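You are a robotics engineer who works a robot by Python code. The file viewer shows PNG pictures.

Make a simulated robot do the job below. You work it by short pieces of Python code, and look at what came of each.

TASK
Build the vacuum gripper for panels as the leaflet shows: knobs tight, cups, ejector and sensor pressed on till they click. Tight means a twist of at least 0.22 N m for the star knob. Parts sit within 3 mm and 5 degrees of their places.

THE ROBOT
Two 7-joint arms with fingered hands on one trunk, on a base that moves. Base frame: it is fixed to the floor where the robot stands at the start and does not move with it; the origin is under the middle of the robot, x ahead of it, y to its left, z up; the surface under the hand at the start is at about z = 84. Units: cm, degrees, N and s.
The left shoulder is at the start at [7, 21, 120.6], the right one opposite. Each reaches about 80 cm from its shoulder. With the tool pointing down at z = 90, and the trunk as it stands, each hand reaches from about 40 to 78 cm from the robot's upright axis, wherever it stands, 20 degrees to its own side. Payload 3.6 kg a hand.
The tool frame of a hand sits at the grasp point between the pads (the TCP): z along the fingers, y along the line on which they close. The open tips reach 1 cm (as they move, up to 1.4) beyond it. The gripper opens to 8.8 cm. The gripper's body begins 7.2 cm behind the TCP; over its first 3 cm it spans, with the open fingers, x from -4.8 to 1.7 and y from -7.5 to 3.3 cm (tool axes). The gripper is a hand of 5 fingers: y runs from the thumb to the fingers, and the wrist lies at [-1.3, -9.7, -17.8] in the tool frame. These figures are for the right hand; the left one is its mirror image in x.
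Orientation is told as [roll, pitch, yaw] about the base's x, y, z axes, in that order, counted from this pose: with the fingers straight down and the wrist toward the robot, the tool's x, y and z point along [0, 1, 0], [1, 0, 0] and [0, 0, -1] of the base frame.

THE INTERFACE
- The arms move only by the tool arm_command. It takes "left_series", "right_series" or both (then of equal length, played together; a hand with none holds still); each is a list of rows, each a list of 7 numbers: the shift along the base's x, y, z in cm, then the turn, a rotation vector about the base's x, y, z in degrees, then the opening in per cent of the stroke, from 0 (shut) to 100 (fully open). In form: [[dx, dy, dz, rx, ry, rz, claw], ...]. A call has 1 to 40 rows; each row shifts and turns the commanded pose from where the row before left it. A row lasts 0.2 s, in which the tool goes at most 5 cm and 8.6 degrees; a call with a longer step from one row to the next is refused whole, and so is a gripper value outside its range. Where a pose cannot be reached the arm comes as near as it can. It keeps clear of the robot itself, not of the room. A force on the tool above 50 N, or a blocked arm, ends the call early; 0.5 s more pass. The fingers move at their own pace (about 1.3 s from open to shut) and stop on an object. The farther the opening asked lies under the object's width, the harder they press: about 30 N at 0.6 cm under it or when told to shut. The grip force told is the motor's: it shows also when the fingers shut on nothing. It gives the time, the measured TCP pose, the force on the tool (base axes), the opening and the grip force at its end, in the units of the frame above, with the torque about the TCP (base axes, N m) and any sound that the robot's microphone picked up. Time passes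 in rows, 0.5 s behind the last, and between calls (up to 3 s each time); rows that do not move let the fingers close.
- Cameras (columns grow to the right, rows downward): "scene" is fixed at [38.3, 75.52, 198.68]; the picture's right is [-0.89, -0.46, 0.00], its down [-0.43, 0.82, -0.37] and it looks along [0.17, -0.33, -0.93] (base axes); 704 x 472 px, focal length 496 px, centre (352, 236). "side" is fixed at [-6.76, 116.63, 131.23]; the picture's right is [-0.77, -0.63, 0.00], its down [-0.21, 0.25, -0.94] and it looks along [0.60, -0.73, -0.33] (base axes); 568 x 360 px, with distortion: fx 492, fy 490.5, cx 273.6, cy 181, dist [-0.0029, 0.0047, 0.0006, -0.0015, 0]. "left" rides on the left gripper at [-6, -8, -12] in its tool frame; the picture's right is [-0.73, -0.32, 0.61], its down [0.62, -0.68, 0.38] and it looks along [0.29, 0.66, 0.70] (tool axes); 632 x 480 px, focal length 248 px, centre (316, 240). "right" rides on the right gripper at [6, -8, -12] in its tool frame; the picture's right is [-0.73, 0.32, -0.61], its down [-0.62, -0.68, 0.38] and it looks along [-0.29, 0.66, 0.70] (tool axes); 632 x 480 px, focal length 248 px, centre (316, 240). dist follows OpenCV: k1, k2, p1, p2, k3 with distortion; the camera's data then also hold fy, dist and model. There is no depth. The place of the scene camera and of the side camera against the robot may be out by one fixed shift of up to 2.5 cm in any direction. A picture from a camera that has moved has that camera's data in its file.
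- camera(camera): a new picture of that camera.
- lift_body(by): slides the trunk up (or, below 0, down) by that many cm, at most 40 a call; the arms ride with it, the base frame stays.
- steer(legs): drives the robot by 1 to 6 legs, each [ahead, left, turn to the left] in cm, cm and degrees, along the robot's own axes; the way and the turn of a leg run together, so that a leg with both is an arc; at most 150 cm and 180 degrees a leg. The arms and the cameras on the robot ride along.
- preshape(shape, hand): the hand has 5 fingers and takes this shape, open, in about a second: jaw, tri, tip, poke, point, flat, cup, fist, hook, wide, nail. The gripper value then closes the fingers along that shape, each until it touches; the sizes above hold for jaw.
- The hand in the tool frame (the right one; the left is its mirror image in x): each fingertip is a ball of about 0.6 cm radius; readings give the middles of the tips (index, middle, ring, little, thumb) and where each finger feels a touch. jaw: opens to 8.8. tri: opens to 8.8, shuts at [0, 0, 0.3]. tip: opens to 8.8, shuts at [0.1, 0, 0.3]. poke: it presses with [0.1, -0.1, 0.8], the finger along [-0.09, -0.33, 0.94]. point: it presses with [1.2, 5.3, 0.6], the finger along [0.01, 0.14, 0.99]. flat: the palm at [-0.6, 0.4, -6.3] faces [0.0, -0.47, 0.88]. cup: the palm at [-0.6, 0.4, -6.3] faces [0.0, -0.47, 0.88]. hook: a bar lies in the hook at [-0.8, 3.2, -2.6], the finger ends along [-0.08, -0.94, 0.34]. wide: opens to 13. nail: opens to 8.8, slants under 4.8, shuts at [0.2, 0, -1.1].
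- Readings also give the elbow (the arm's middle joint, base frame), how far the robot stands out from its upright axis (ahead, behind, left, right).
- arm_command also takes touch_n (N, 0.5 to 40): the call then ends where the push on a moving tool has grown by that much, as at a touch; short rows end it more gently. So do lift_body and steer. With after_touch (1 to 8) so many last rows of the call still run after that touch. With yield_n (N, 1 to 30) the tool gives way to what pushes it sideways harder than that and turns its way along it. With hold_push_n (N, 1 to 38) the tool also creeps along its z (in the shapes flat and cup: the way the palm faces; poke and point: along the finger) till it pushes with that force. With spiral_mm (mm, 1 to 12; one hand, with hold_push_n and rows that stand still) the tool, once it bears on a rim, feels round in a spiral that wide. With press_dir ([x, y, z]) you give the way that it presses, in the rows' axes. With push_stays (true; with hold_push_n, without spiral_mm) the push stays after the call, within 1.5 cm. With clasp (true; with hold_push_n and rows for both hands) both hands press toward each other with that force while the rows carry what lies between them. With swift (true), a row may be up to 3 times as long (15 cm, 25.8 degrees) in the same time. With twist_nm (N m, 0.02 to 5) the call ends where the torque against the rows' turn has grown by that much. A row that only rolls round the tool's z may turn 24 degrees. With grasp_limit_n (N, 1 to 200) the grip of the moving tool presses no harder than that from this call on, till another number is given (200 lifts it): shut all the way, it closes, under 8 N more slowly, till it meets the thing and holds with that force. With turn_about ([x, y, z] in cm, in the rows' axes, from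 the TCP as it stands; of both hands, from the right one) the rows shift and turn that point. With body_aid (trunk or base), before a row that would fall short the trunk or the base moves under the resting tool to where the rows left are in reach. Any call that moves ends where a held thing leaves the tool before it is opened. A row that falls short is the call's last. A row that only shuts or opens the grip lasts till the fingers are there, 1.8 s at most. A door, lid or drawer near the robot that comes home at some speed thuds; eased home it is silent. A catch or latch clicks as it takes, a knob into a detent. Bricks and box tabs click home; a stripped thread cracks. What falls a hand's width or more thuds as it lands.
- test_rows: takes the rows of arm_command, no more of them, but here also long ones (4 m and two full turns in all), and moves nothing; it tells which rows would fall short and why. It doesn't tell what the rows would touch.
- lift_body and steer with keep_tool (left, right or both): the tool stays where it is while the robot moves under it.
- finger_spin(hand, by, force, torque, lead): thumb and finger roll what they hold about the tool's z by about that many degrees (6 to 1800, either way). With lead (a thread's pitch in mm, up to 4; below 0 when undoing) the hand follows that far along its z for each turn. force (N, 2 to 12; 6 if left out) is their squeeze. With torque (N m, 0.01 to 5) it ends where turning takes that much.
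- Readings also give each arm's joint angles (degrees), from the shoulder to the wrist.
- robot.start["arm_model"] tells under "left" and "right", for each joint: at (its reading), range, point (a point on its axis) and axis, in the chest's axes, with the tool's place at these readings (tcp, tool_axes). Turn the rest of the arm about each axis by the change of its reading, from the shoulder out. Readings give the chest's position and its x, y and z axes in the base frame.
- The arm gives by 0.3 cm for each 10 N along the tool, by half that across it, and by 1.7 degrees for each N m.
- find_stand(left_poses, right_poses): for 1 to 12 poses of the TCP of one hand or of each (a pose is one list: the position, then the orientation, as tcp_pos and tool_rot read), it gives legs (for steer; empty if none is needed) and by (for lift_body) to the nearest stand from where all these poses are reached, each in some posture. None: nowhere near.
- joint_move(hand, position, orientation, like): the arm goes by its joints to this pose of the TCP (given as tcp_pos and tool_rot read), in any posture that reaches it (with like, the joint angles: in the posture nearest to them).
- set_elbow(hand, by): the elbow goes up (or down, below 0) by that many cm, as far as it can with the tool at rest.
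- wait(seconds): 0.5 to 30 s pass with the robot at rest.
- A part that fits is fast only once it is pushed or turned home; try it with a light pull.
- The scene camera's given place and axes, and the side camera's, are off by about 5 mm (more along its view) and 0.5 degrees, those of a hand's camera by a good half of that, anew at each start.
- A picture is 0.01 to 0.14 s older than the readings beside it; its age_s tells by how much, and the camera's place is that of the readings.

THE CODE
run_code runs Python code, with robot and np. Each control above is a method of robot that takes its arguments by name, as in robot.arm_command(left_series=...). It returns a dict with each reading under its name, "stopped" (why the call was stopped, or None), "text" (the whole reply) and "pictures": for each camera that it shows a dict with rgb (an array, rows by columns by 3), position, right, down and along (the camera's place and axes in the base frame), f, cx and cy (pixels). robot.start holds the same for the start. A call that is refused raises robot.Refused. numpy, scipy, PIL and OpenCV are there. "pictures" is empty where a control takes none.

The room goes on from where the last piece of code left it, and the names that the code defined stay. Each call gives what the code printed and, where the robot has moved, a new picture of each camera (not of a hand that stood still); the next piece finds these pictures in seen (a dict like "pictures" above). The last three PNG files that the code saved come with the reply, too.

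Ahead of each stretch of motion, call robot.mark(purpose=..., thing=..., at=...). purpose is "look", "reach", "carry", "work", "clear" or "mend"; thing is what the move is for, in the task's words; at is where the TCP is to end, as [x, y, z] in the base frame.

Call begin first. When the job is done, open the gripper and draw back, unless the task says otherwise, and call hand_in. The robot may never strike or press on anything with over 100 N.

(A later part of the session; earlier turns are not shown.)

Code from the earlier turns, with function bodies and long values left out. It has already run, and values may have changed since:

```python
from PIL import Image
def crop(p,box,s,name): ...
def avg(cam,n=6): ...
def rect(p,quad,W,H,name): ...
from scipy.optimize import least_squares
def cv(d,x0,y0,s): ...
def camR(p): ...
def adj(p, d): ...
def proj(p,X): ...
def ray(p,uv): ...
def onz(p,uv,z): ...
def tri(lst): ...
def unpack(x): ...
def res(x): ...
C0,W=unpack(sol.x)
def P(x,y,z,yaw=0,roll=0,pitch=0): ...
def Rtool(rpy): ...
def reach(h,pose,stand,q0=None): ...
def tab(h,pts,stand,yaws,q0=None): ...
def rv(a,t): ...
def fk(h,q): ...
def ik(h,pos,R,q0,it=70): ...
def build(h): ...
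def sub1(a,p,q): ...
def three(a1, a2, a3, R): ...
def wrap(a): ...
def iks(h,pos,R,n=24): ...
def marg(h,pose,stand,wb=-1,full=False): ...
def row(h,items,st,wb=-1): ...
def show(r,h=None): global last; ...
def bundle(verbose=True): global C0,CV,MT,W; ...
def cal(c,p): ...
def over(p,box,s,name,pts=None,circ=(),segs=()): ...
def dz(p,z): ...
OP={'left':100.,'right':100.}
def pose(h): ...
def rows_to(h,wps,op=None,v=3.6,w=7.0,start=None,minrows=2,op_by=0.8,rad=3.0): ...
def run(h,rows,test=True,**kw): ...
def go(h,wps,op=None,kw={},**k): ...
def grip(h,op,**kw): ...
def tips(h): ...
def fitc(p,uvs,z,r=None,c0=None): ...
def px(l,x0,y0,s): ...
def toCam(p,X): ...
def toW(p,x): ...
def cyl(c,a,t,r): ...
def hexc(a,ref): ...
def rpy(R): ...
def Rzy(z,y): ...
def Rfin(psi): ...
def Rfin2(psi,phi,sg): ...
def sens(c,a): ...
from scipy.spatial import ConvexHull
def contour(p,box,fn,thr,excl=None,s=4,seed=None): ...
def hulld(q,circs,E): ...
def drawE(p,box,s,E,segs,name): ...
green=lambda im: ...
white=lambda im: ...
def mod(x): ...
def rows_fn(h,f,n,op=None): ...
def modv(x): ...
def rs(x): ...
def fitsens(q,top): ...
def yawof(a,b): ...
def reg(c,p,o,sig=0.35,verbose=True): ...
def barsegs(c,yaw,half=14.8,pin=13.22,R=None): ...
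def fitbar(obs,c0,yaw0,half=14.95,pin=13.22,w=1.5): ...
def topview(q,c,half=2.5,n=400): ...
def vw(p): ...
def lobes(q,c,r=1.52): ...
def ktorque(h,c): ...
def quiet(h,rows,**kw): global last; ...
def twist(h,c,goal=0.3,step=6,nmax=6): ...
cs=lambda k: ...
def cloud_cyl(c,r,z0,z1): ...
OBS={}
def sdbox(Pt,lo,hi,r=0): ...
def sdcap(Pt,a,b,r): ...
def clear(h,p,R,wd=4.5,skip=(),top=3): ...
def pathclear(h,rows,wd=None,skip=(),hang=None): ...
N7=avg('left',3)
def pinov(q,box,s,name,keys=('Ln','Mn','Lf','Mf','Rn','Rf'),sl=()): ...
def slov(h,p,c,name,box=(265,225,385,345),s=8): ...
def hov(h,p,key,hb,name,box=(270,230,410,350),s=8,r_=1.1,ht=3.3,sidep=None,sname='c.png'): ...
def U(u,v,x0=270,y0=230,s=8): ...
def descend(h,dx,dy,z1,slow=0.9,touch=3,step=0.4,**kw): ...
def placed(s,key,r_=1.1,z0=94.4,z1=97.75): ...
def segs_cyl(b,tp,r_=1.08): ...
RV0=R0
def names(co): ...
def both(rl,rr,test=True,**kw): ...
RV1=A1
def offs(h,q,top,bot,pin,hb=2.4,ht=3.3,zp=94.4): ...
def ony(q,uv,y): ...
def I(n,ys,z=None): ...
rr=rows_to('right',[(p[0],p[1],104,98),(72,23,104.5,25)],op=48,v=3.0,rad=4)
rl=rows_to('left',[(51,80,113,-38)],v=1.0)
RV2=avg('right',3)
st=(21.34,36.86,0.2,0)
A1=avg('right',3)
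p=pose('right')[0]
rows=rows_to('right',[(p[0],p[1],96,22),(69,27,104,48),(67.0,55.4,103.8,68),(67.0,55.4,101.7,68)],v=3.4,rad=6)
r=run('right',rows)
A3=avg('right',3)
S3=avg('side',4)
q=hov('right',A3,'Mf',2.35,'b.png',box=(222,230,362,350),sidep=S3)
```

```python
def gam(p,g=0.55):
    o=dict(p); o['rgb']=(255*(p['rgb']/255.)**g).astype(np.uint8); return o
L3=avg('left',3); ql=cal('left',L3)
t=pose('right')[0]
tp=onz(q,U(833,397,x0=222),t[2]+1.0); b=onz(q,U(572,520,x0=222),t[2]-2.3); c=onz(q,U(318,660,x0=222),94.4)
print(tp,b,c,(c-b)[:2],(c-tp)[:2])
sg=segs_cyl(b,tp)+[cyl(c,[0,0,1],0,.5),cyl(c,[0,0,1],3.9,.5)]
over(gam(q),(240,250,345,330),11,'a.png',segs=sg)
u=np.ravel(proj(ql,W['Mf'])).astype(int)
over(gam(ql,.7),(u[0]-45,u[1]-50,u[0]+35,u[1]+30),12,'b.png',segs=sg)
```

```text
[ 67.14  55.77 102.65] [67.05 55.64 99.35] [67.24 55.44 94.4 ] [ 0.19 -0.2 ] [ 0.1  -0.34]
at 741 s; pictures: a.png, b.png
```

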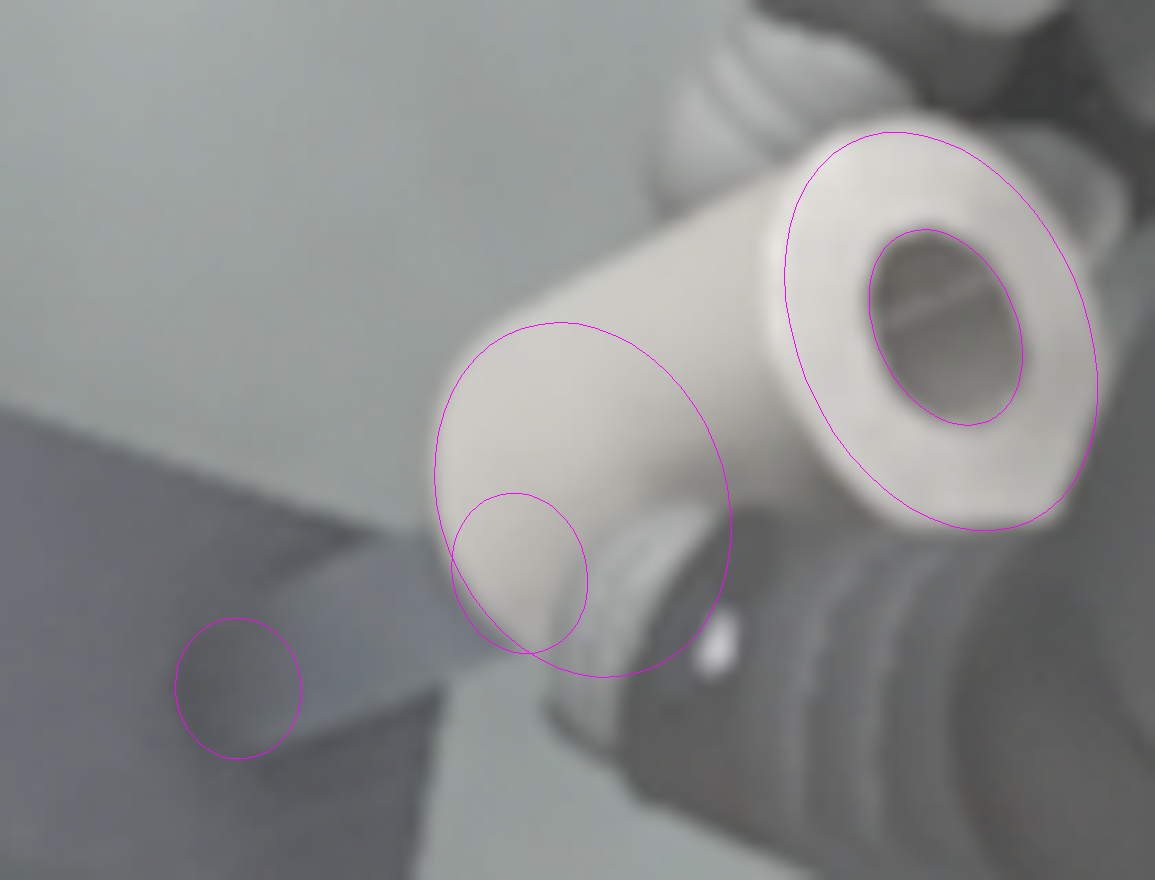

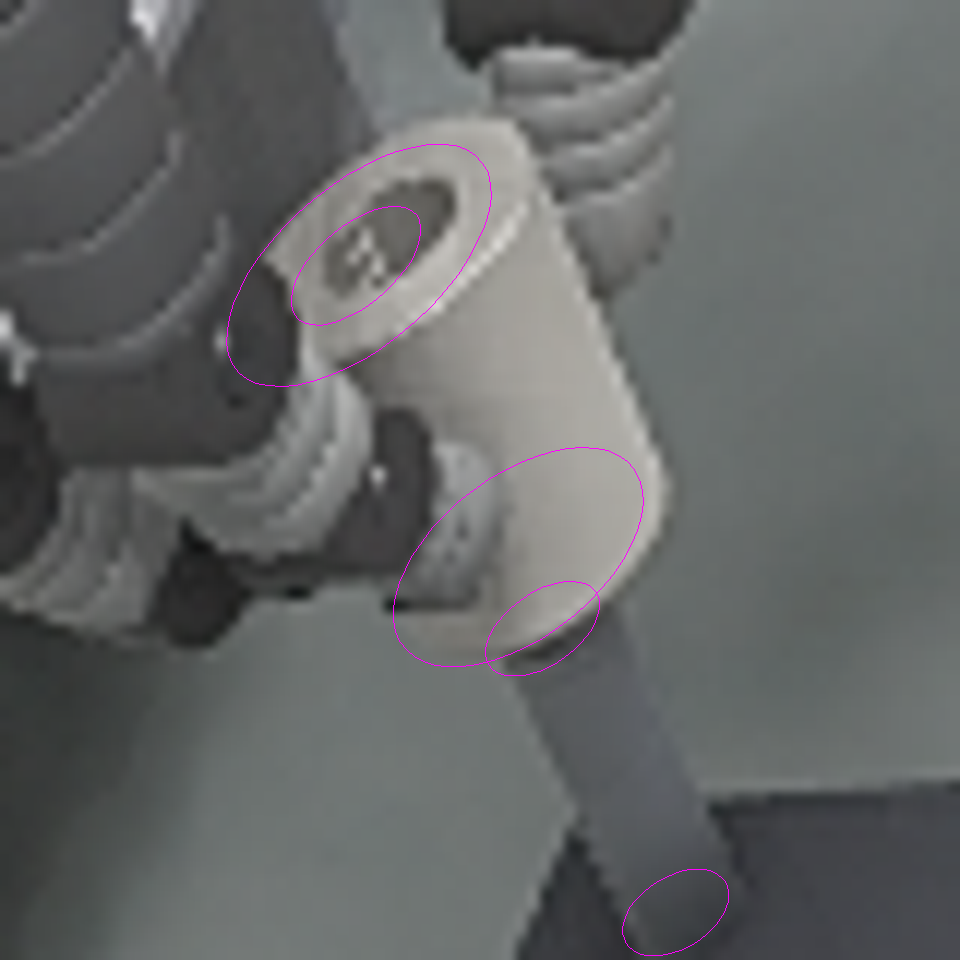

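```python
r=descend('right',0.19,-0.23,96.62,slow=1.1)
A4=avg('right',2); L4=avg('left',2); crop(A4,(222,230,362,350),6,'a.png'); crop(gam(L4,.7),(u[0]-45,u[1]-40,u[0]+35,u[1]+40),10,'b.png')
```

```text
t 744.9 stopped: None
  right [67.12, 55.37, 96.68] [0.1, 0.0, 67.8] F [-0.1, 0.5, 0.1] T [0.0, 0.02, 0.0] w 1.61 g 4.7 q [85.7, 3.8, -95.0, 88.5, 72.0, -49.5, 23.1]
  > right joints allow a turn about the tool's z of: [80.0, -70.0]
at 745 s; pictures: scene, right, side, a.png, b.png
```

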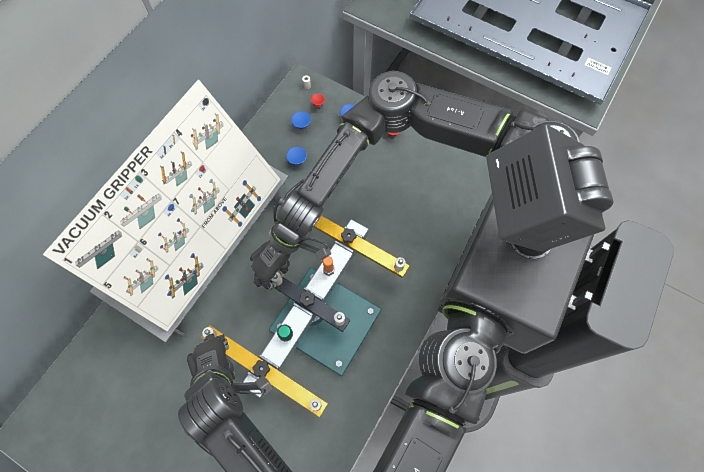

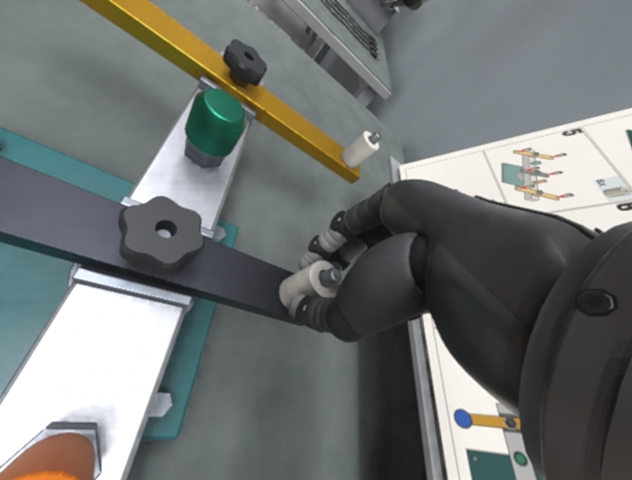

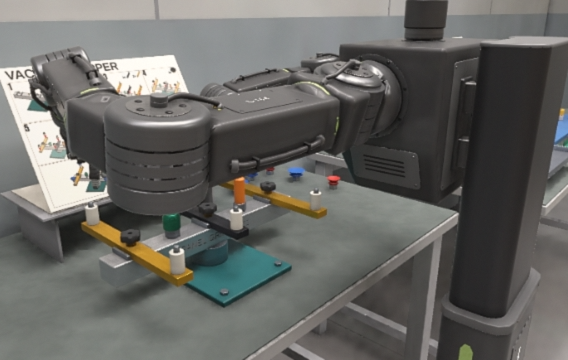

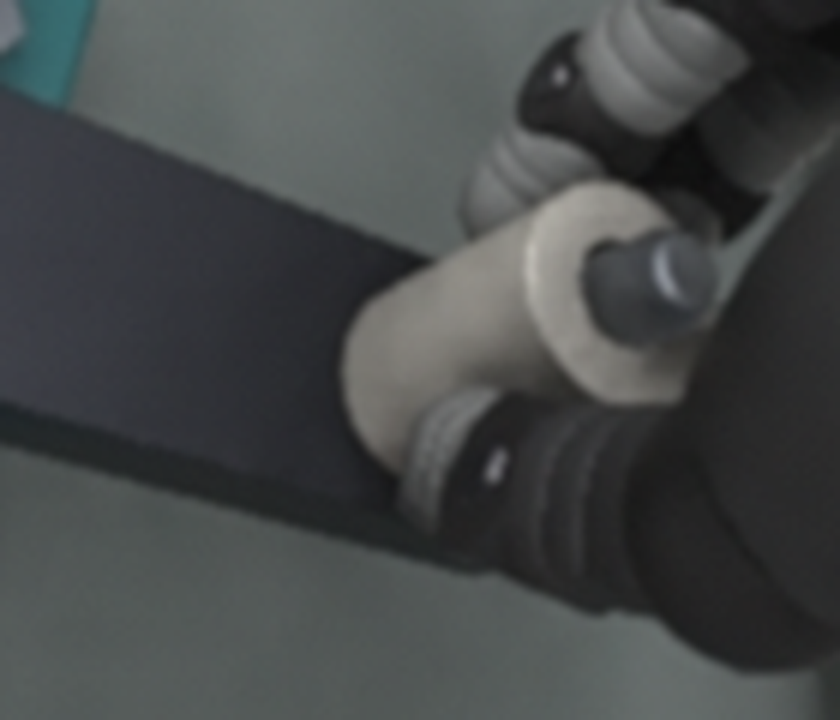

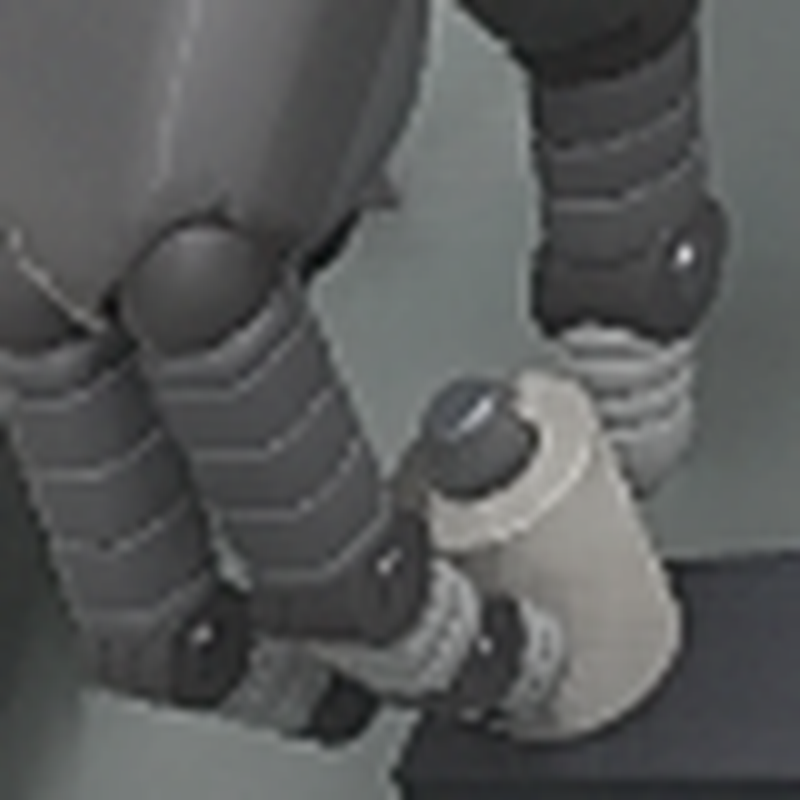

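```python
W['Mf']=np.array([67.18,55.42,98.54]); placed('s2','Mf')
q2=cal('right',RV2)
print('wall line',[onz(q2,(a_/2,b_/2),84) for a_,b_ in [(531,316),(660,550),(808,822)]], OBS['wall'][:,0].min())
p=pose('right')[0]
OPs=OP['right']; OP['right']=42
rows=rows_to('right',[(p[0],p[1],103,67),(69,27,103.5,42),(92.1,-0.05,97,-8),(92.1,-0.05,86.4,-8)],op=45,v=3.5,rad=5)
OP['right']=OPs
print(len(rows),pathclear('right',rows,skip=('s1',)),robot.test_rows(right_series=rows)['text'][:300])
```

```text
wall line [array([101.6 ,  34.91,  84.  ]), array([100.5 ,  15.63,  84.  ]), array([99.14, -5.19, 84.  ])] 98.1
26 [(0.6, 'Mf'), (1.6, 'wall'), (2.0, 'barM'), (2.4, 'r1')] every row is in reach
right fingertips at the last pose, as now bent (base frame): [[93.3, 0.5, 86.1], [93.2, -1.0, 86.1], [91.4, -2.2, 91.7], [91.1, -3.1, 92.2], [90.6, 0.1, 86.2]]
at 745 s; pictures: scene, side
```

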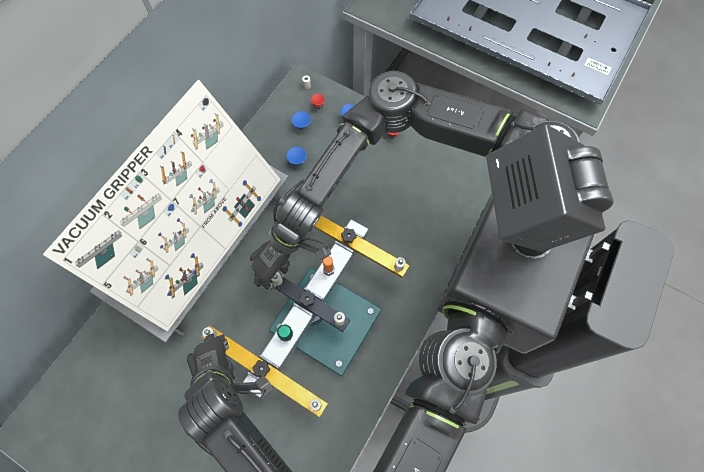

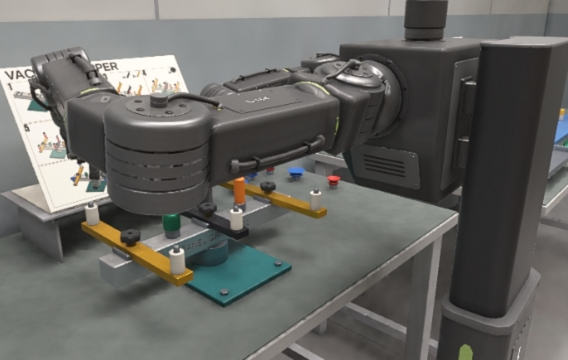

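```python
robot.mark(purpose='clear',thing='sleeve',at=[67.1,55.4,102])
r=grip('right',42)
robot.mark(purpose='reach',thing='sleeve',at=[92.1,-0.05,86.4])
p=pose('right')[0]
rows=rows_to('right',[(p[0],p[1],103.5,67),(69,27,103.5,42),(92.1,-0.05,97,-8),(92.1,-0.05,86.4,-8)],op=45,v=3.5,rad=4)
r=run('right',rows)
A1=avg('right',3); RV4=A1; q=slov('right',A1,87.3,'a.png',box=(247,225,367,345)); tips('right')
```

```text
t 746.5 stopped: None
  right [67.15, 55.23, 96.66] [0.1, 0.0, 67.8] F [1.0, -0.6, 0.2] T [-0.03, 0.02, 0.0] w 3.61 g 0.2 q [85.7, 3.8, -95.0, 88.4, 72.1, -49.5, 22.9]
  > right joints allow a turn about the tool's z of: [80.0, -70.0]
t 752.2 stopped: None
  right [92.09, -0.16, 86.34] [-0.5, 0.3, -8.1] F [0.1, 0.4, 0.4] T [0.0, 0.0, 0.02] w 3.84 g 0.0 q [73.4, 35.2, -90.4, 39.1, 76.6, -37.6, 19.8]
  > right joints allow a turn about the tool's z of: [50.0, 0.0]
  tips [[0.66, 2.5, 0.34], [-0.68, 2.54, 0.26], [-2.09, -0.56, -4.73], [-3.04, -0.69, -5.14], [-0.02, -2.73, 0.32]] []
at 752 s; pictures: scene, right, side, a.png
```

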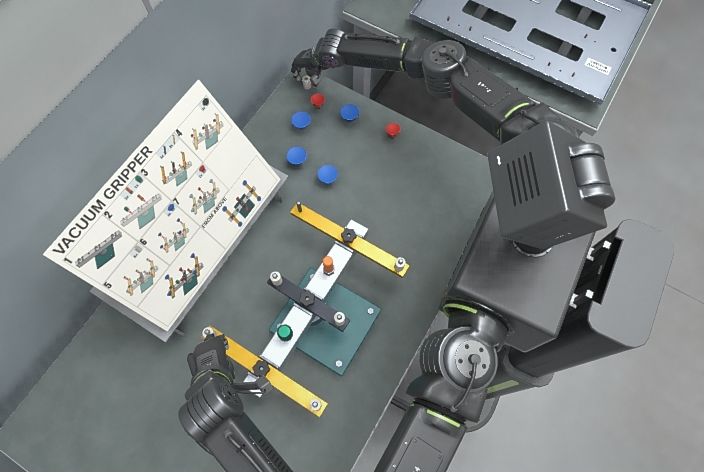

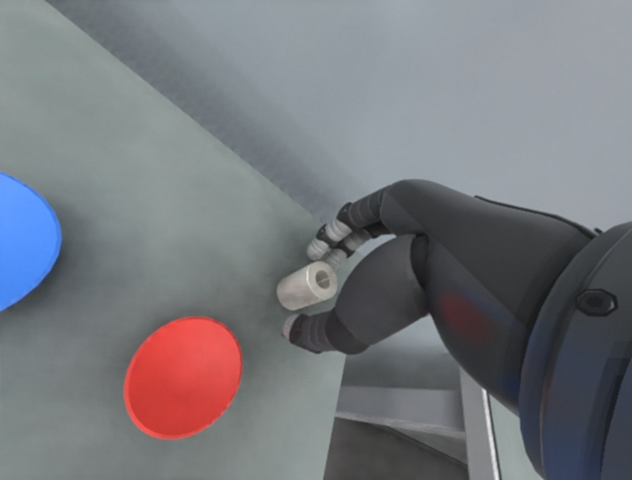

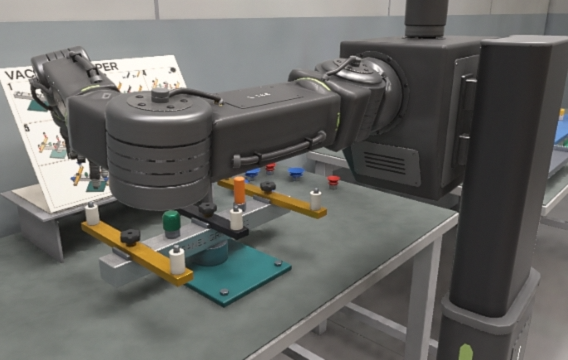

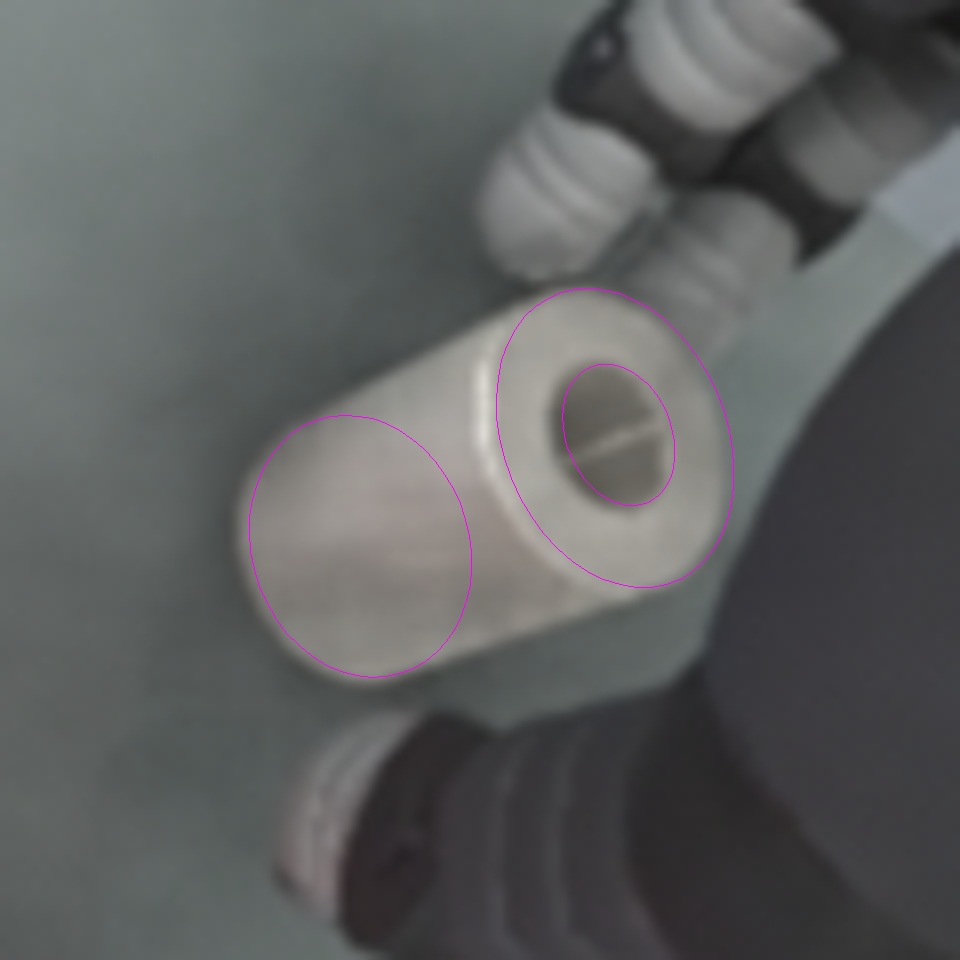

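```python
r=run('right',[[0.0,0.1,0,0,0,0,38],[0,0,0,0,0,0,0]],test=False,grasp_limit_n=6); tips('right')
robot.mark(purpose='carry',thing='sleeve',at=[71.1,38.35,96.8])
p=pose('right')[0]
rows=rows_to('right',[(p[0],p[1],94,-6),(72,25,103.5,40),(71.0,38.3,103.5,55),(71.0,38.3,101.7,55)],v=3.4,rad=5)
print(len(rows),pathclear('right',rows,skip=('s1',),hang=(2.5,1.1)))
assert pathclear('right',rows,skip=('s1','Rf'),hang=(2.5,1.1))[0][0]>1
r=run('right',rows)
A3=avg('right',3); L3=avg('left',3)
q=hov('right',A3,'Rf',2.35,'b.png',box=(222,230,362,350))
ql=cal('left',L3); u=np.ravel(proj(ql,W['Rf'])).astype(int); print(u)
```

```text
t 754.8 stopped: None
  right [92.05, -0.05, 86.38] [-0.5, 0.3, -8.1] F [-0.4, 0.0, 0.4] T [0.0, 0.0, -0.03] w 1.37 g 5.5 q [73.5, 35.3, -90.6, 39.6, 76.1, -37.6, 20.4]
  > right joints allow a turn about the tool's z of: [50.0, 0.0]
  tips [[0.67, 1.18, 0.38], [-0.66, 1.25, 0.29], [-2.1, -0.52, -5.26], [-3.05, -0.46, -5.73], [0.01, -1.54, 0.19]] [('right_touch', [[0.62, 0.78, 0.35], [-0.52, 0.84, 0.3], None, None, [0.06, -1.13, 0.22]])]
19 [(0.1, 'held-Rf'), (1.6, 'wall'), (2.3, 'Rf'), (2.8, 'r1')]
t 759.9 stopped: None
  right [71.07, 38.37, 101.61] [0.0, -0.2, 54.9] F [-0.2, 0.2, -0.8] T [0.01, -0.05, 0.0] w 1.2 g 6.5 q [90.5, 32.4, -92.2, 107.2, 74.7, -53.3, 25.4]
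  > right joints allow a turn about the tool's z of: [130.0, -90.0]
[424  16]
at 760 s; pictures: scene, right, side, b.png
```

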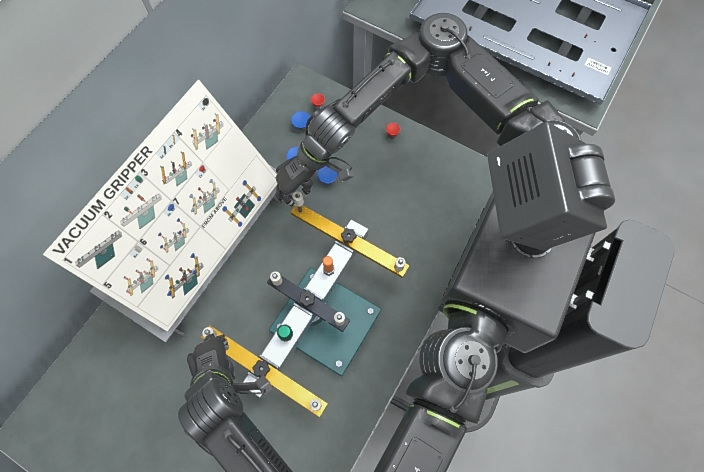

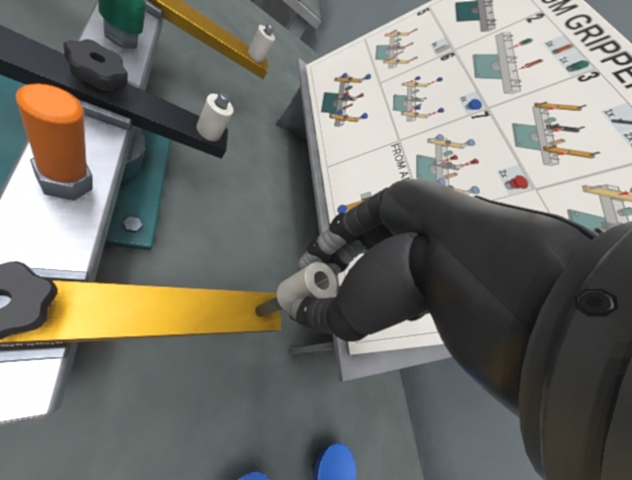

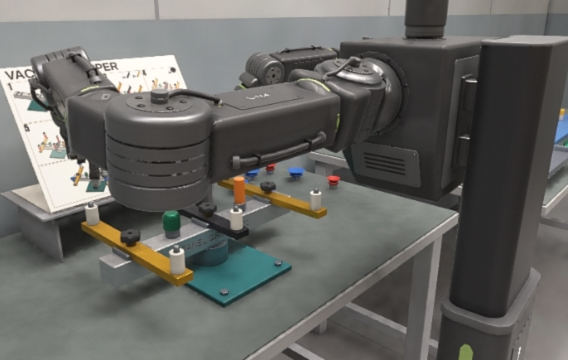

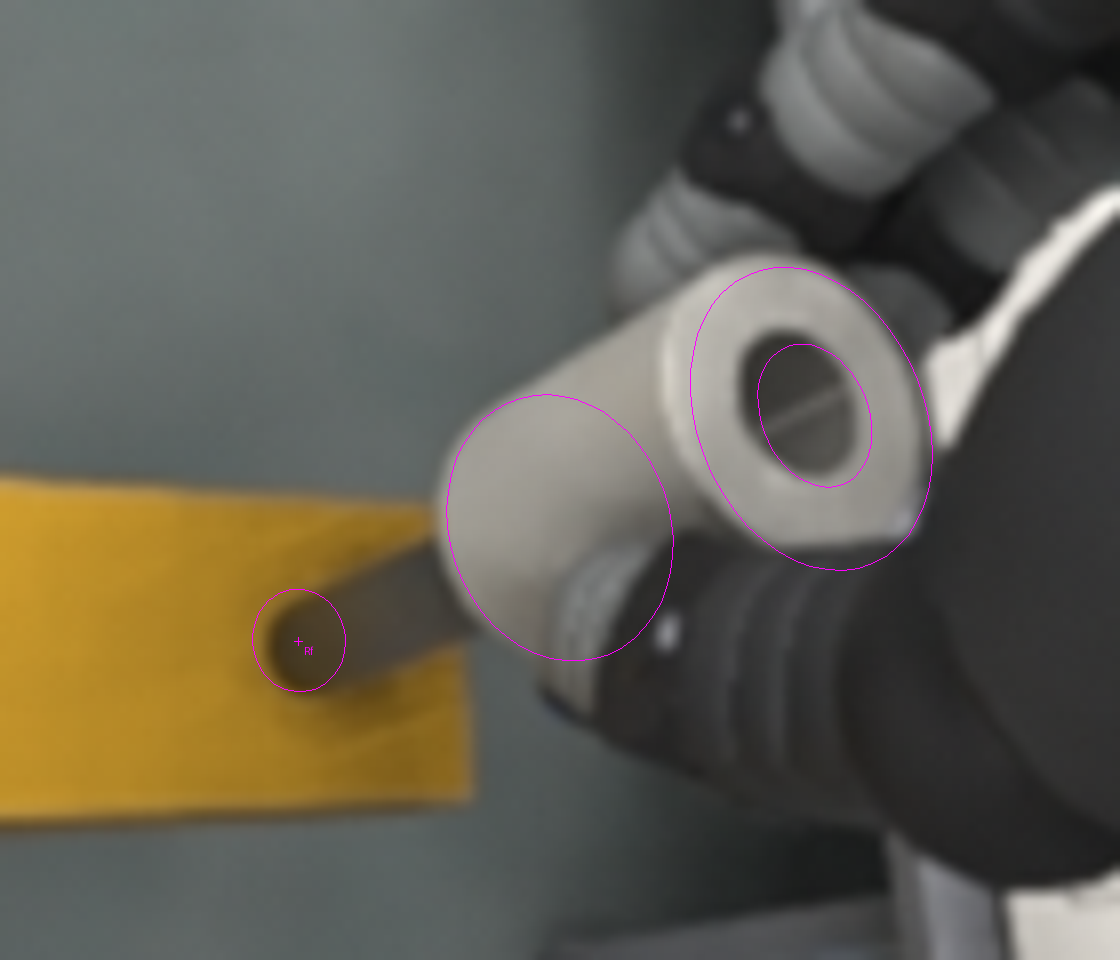

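```python
d,c=offs('right',q,(798,402),(552,526),(312,646),hb=2.35); print(d)
assert np.linalg.norm(d)<0.4
r=descend('right',d[0],d[1],96.68,slow=1.1)
A4=avg('right',2); crop(A4,(222,230,362,350),6,'a.png')
crop(RV1,(420,365,520,475),9,'b.png'); crop(RV0,(340,340,490,480),7,'c.png')
```

```text
top [-0.15  0.09  0.95] bot [-0.12 -0.01 -2.35] pin [71.2  38.31 94.4 ] corr(top,bot) [ 0.28 -0.15] [ 0.25 -0.05]
[ 0.26 -0.07]
t 764.1 stopped: None
  right [71.22, 38.34, 96.78] [0.0, -0.2, 54.9] F [-0.5, 0.4, 0.0] T [-0.01, -0.01, -0.01] w 1.24 g 5.8 q [85.1, 31.9, -94.4, 105.6, 68.7, -49.7, 25.8]
  > right joints allow a turn about the tool's z of: [140.0, -90.0]
at 764 s; pictures: scene, right, side, a.png, b.png, c.png
```

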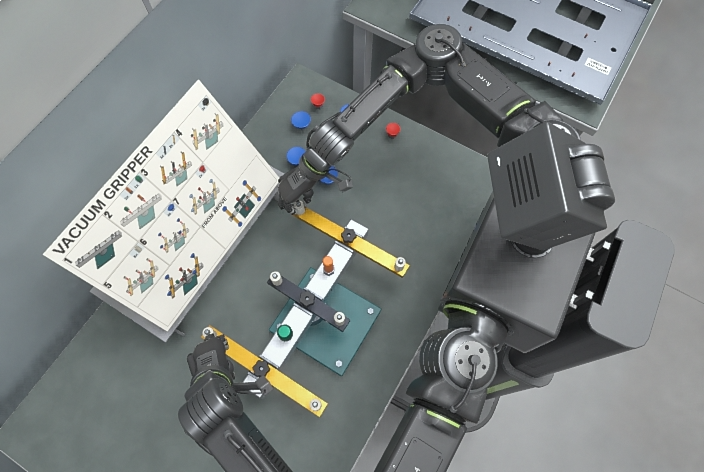

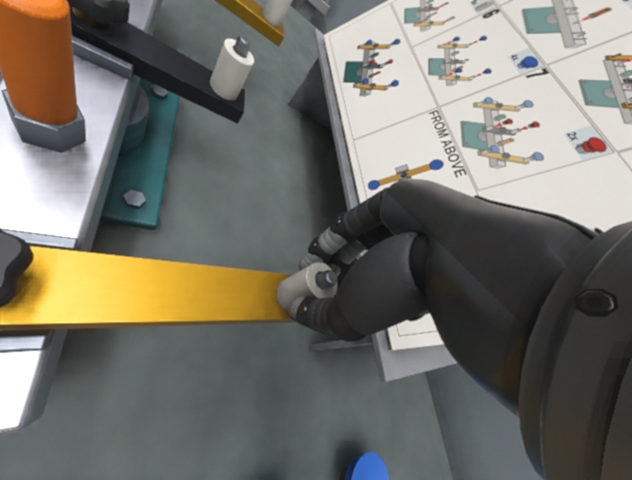

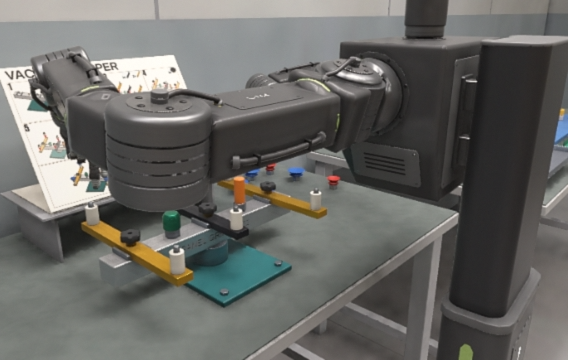

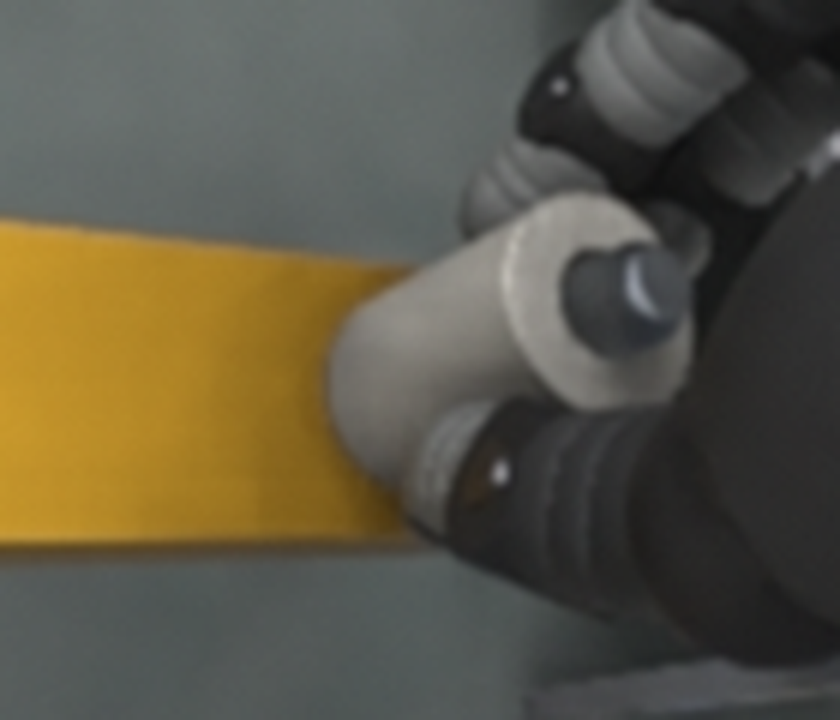

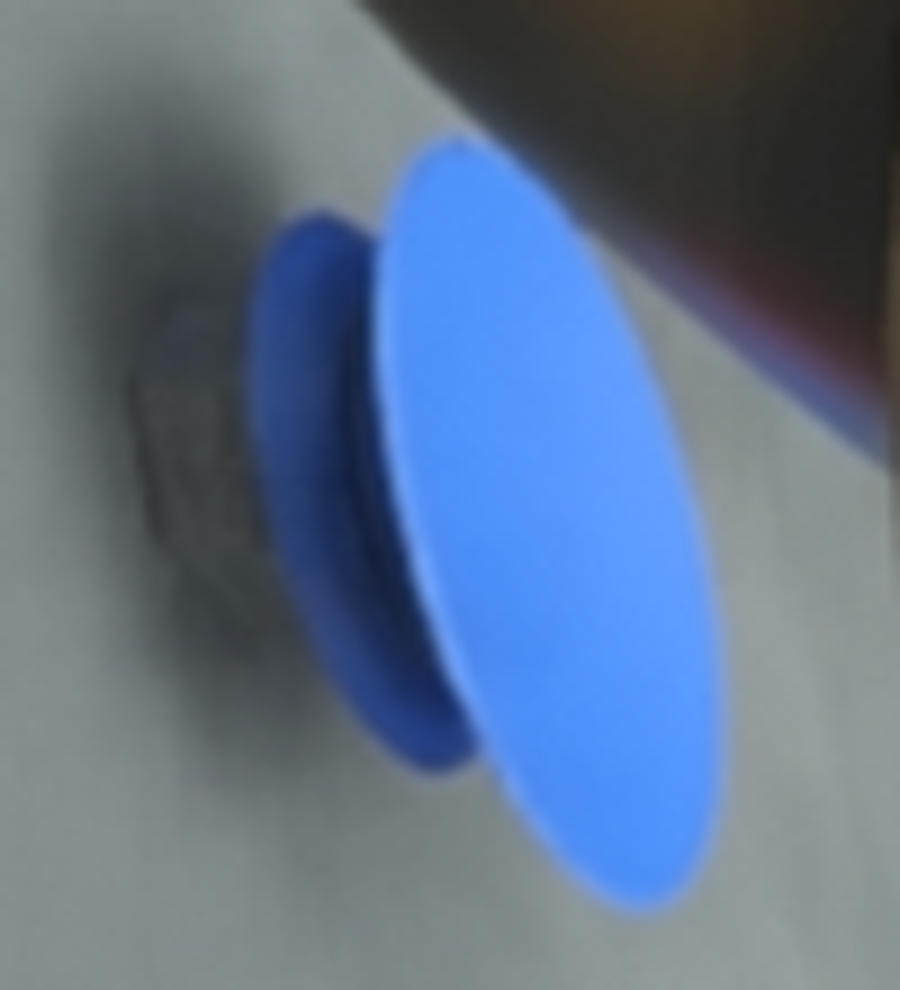

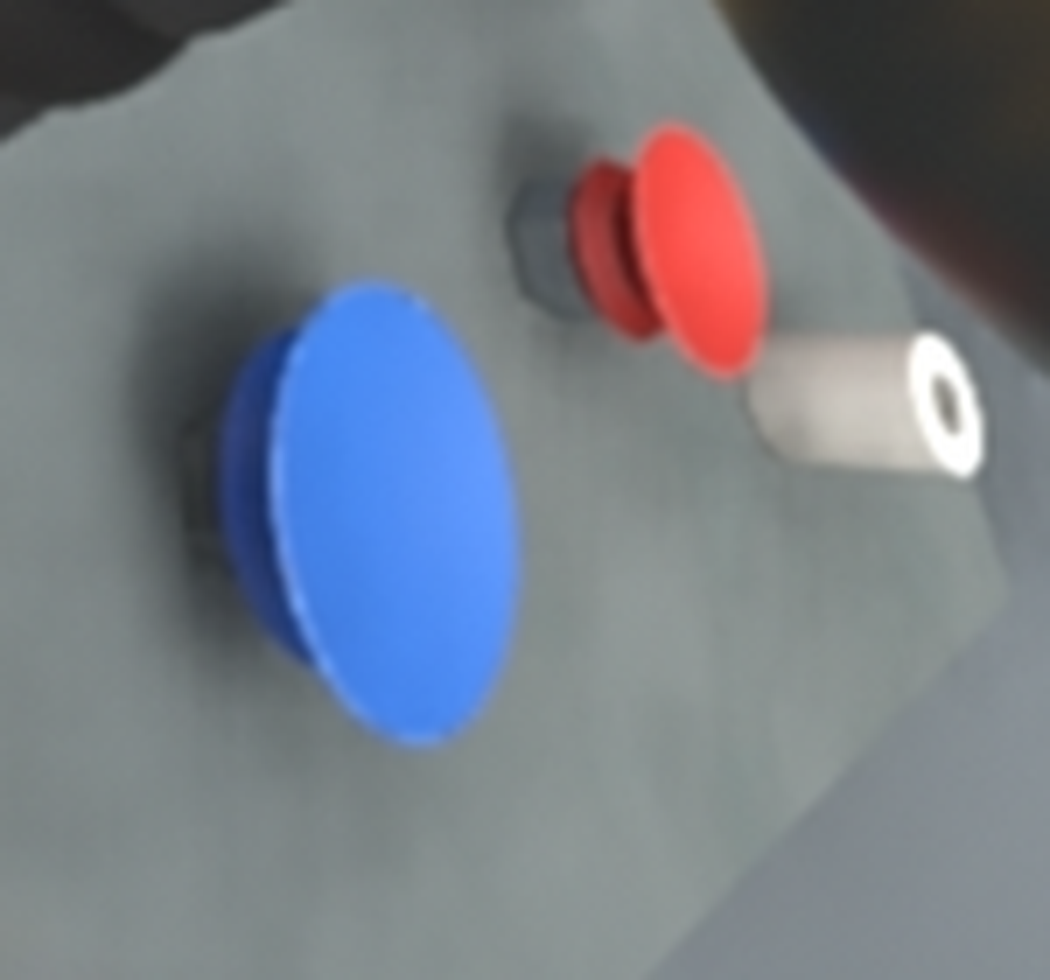

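```python
W['Rf']=np.array([71.15,38.33,98.54]); placed('s1','Rf')
def fitell(q,pts,z0,r0,c0):
    pts=np.array(pts,float)
    def f(x): 
        Pp=proj(q,cyl(np.array([x[0],x[1],x[2]]),[0,0,1],0,x[3])); eq=ConvexHull(Pp).equations; return (pts@eq[:,:2].T+eq[:,2]).max(1)
    return f
q1=cal('right',RV1)
lip=[(420+a/9,365+b_/9) for a,b_ in [(455,135),(400,185),(375,290),(385,450),(430,620),(490,760),(570,870),(645,912),(700,860),(727,720),(710,550),(650,360),(580,230)]]
bel=[(420+a/9,365+b_/9) for a,b_ in [(370,232),(320,208),(270,245),(247,340),(256,470),(295,610),(360,720),(435,775),(470,755)]]
f=fitell(q1,lip,0,0,0); s_=least_squares(lambda x:f([x[0],x[1],87.15,x[2]]),[76.1,4,2.5]); cc=s_.x; print('lip',cc,s_.fun.round(1))
f=fitell(q1,bel,0,0,0); s_=least_squares(lambda x:f([cc[0],cc[1],x[0],x[1]]),[85.7,1.85]); print('bellows',s_.x,s_.fun.round(1)); zb_,rb_=s_.x
over(gam(q1,.7),(420,365,520,475),9,'a.png',circ=[(np.r_[cc[:2],87.15],cc[2]),(np.r_[cc[:2],zb_],rb_),(np.r_[cc[:2],84],1.15)])
q0=cal('right',RV0)
lip=[(340+a/7,340+b_/7) for a,b_ in [(672,122),(640,160),(633,220),(655,300),(690,355),(728,380),(760,345),(768,285),(750,200),(715,145)]]
bel=[(340+a/7,340+b_/7) for a,b_ in [(630,168),(603,158),(575,185),(568,230),(582,285),(612,325),(643,342),(660,333)]]
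f=fitell(q0,lip,0,0,0); s_=least_squares(lambda x:f([x[0],x[1],87.15,x[2]]),[85.9,4.4,1.7]); cr=s_.x; print('lip',cr,s_.fun.round(1))
f=fitell(q0,bel,0,0,0); s_=least_squares(lambda x:f([cr[0],cr[1],x[0],x[1]]),[85.7,1.3]); print('bellows',s_.x,s_.fun.round(1)); zr_,rr_=s_.x
over(gam(q0,.7),(400,345,460,405),14,'b.png',circ=[(np.r_[cr[:2],87.15],cr[2]),(np.r_[cr[:2],zr_],rr_),(np.r_[cr[:2],84],1.15)])
crop(gam(N7,.8),(245,25,325,125),11,'c.png')
```

```text
lip [76.31  3.86  2.64] [-0.3 -0.4  0.2  0.5  0.2  0.2 -0.1  0.  -0.5  0.2  0.6  0.4  0.2]
bellows [85.7   2.03] [ 0.1  0.1 -0.2  0.   0.1  0.2 -0.2  0.2 -0.2]
lip [85.98  4.39  1.98] [-0.3 -0.3  0.4  0.2 -0.1  0.  -0.5  0.1  0.6  0.2]
bellows [85.6   1.49] [ 0.4 -0.4 -0.2  0.5  0.4 -0.4 -0.1  0.3]
at 764 s; pictures: a.png, b.png, c.png
```

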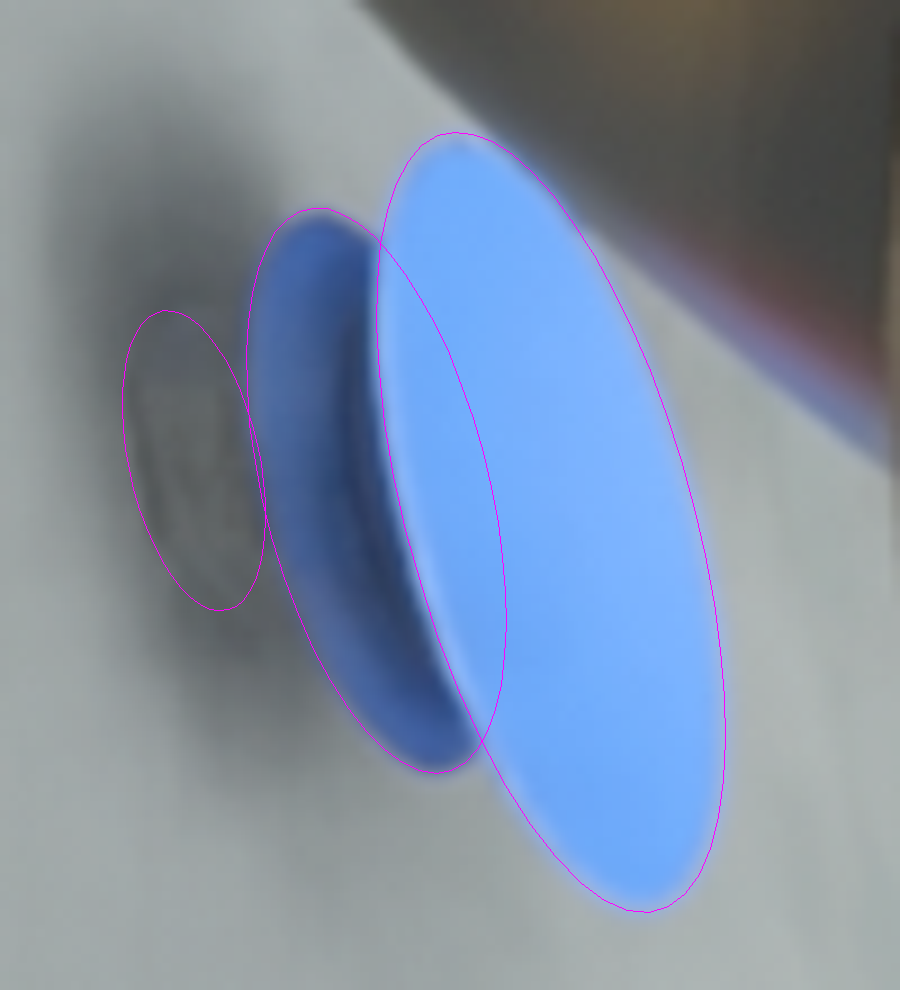

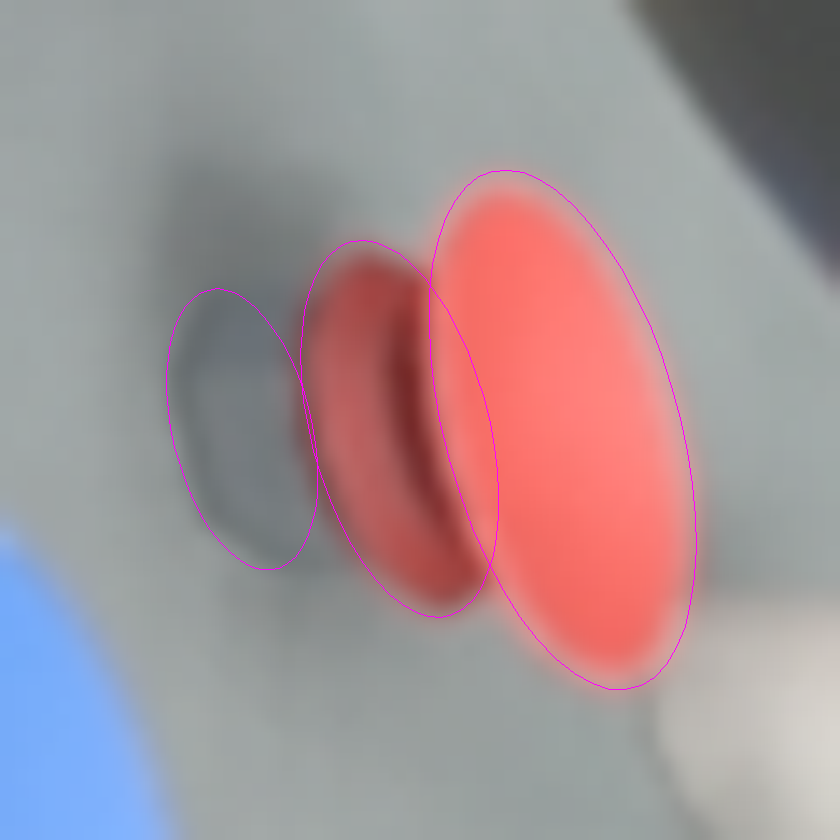

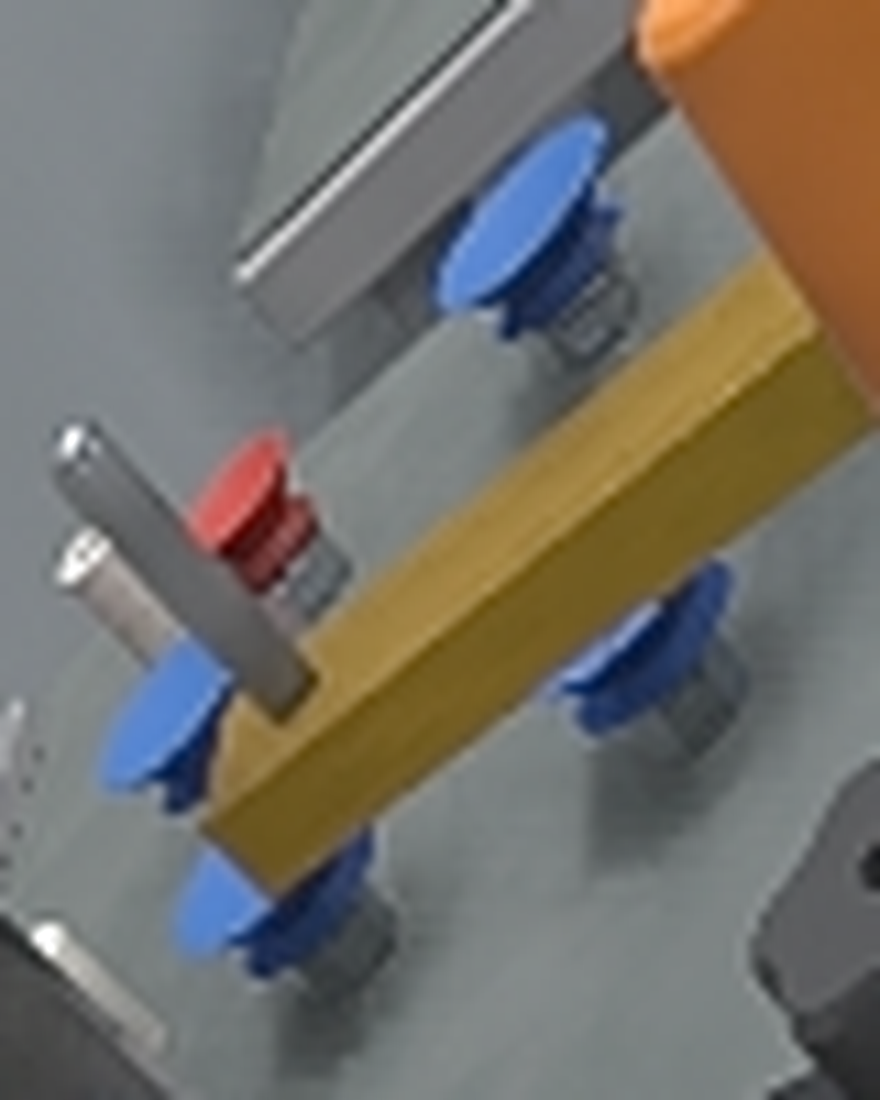

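```python
def armclear(h,pos,yaw,stn=None,skip=()):
    stn=stn or st; m=marg(h,P(*pos,yaw),stn,full=True)
    if m[0]<-50: return None
    Rz=rv([0,0,1],np.radians(stn[2])); el=Rz@m[2]+np.array([stn[0],stn[1],120.55+stn[3]])
    wr=np.array(pos)+Rtool([0,0,yaw])@np.array([-1.3 if h=='right' else 1.3,-9.7,-17.8])
    o=sorted((round(float(sdcap(X,wr,el,5.0).min()),1),k) for k,X in OBS.items() if k not in skip)[:2]
    return int(m[0]),el.round(0),o
for n in ('b3','b4'):
    for y in (-25,-35,-45,-55,-65):
        pos=np.r_[W[n][:2],86.5]; print(n,y,armclear('left',pos,y),clear('left',pos,Rtool([0,0,y]),6.6,skip=(n,)))
p=pose('left')[0]
rl=rows_to('left',[(69,36,106,-42),(82.0,22.4,99,-42),(82.0,22.4,86.55,-42)],op=76,v=3.4,rad=4)
print(len(rl),pathclear('left',rl,skip=('b3',)),robot.test_rows(left_series=rl)['text'])
```

```text
b3 -25 (13, array([ 56.,  50., 111.]), [(3.7, 'Rf'), (4.3, 'ej')]) [(2.2, 'leaflet'), (2.6, 'b4'), (4.6, 'b2')]
b3 -35 (15, array([ 56.,  51., 111.]), [(3.1, 'Rf'), (4.3, 'ej')]) [(1.5, 'leaflet'), (3.1, 'b4'), (4.1, 'b2')]
b3 -45 (15, array([ 56.,  51., 111.]), [(2.7, 'Rf'), (2.9, 'leaflet')]) [(1.0, 'leaflet'), (3.7, 'b4'), (3.8, 'b2')]
b3 -55 (13, array([ 56.,  50., 112.]), [(1.4, 'leaflet'), (3.0, 'Rf')]) [(0.7, 'leaflet'), (3.6, 'b2'), (4.4, 'b4')]
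b3 -65 (9, array([ 56.,  48., 112.]), [(-0.1, 'leaflet'), (3.1, 'Rf')]) [(-0.3, 'leaflet'), (3.6, 'b2'), (5.0, 'b4')]
b4 -25 (23, array([ 58.,  55., 114.]), [(5.6, 'ej'), (6.1, 'knobR')]) [(2.3, 'b3'), (5.3, 'leaflet'), (6.2, 'Rf')]
b4 -35 (27, array([ 58.,  57., 112.]), [(3.8, 'ej'), (5.3, 'Rf')]) [(2.7, 'b3'), (5.3, 'Rf'), (5.4, 'leaflet')]
b4 -45 (28, array([ 57.,  58., 109.]), [(2.1, 'ej'), (4.1, 'Rf')]) [(2.8, 'b3'), (4.3, 'Rf'), (5.2, 'barR')]
b4 -55 (29, array([ 57.,  59., 109.]), [(2.2, 'ej'), (3.1, 'Rf')]) [(2.9, 'b3'), (3.5, 'Rf'), (4.7, 'barR')]
b4 -65 (29, array([ 57.,  59., 109.]), [(2.2, 'Rf'), (2.4, 'ej')]) [(2.9, 'Rf'), (3.1, 'b3'), (4.0, 'leaflet')]
24 [(1.2, 'leaflet'), (3.4, 'b4'), (3.9, 'b2'), (5.5, 'Rf')] left hand would fall short: row 13, 14, 15, 16, 17, 18, 19, 20, 21, 22, 23, 24 (row 13: the arm would meet the other arm; short by 1.2 cm and 0.0 degrees; the last pose is in reach with the trunk moved by -15.0 cm; with body_aid the robot looks for a place from which the rows are in reach)
left fingertips at the last pose, as now bent (base frame): [[83.3, 20.1, 86.4], [84.3, 21.3, 86.4], [82.9, 24.3, 91.4], [83.5, 25.1, 91.9], [80.0, 24.1, 86.4]]
at 764 s; pictures: scene, side
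```

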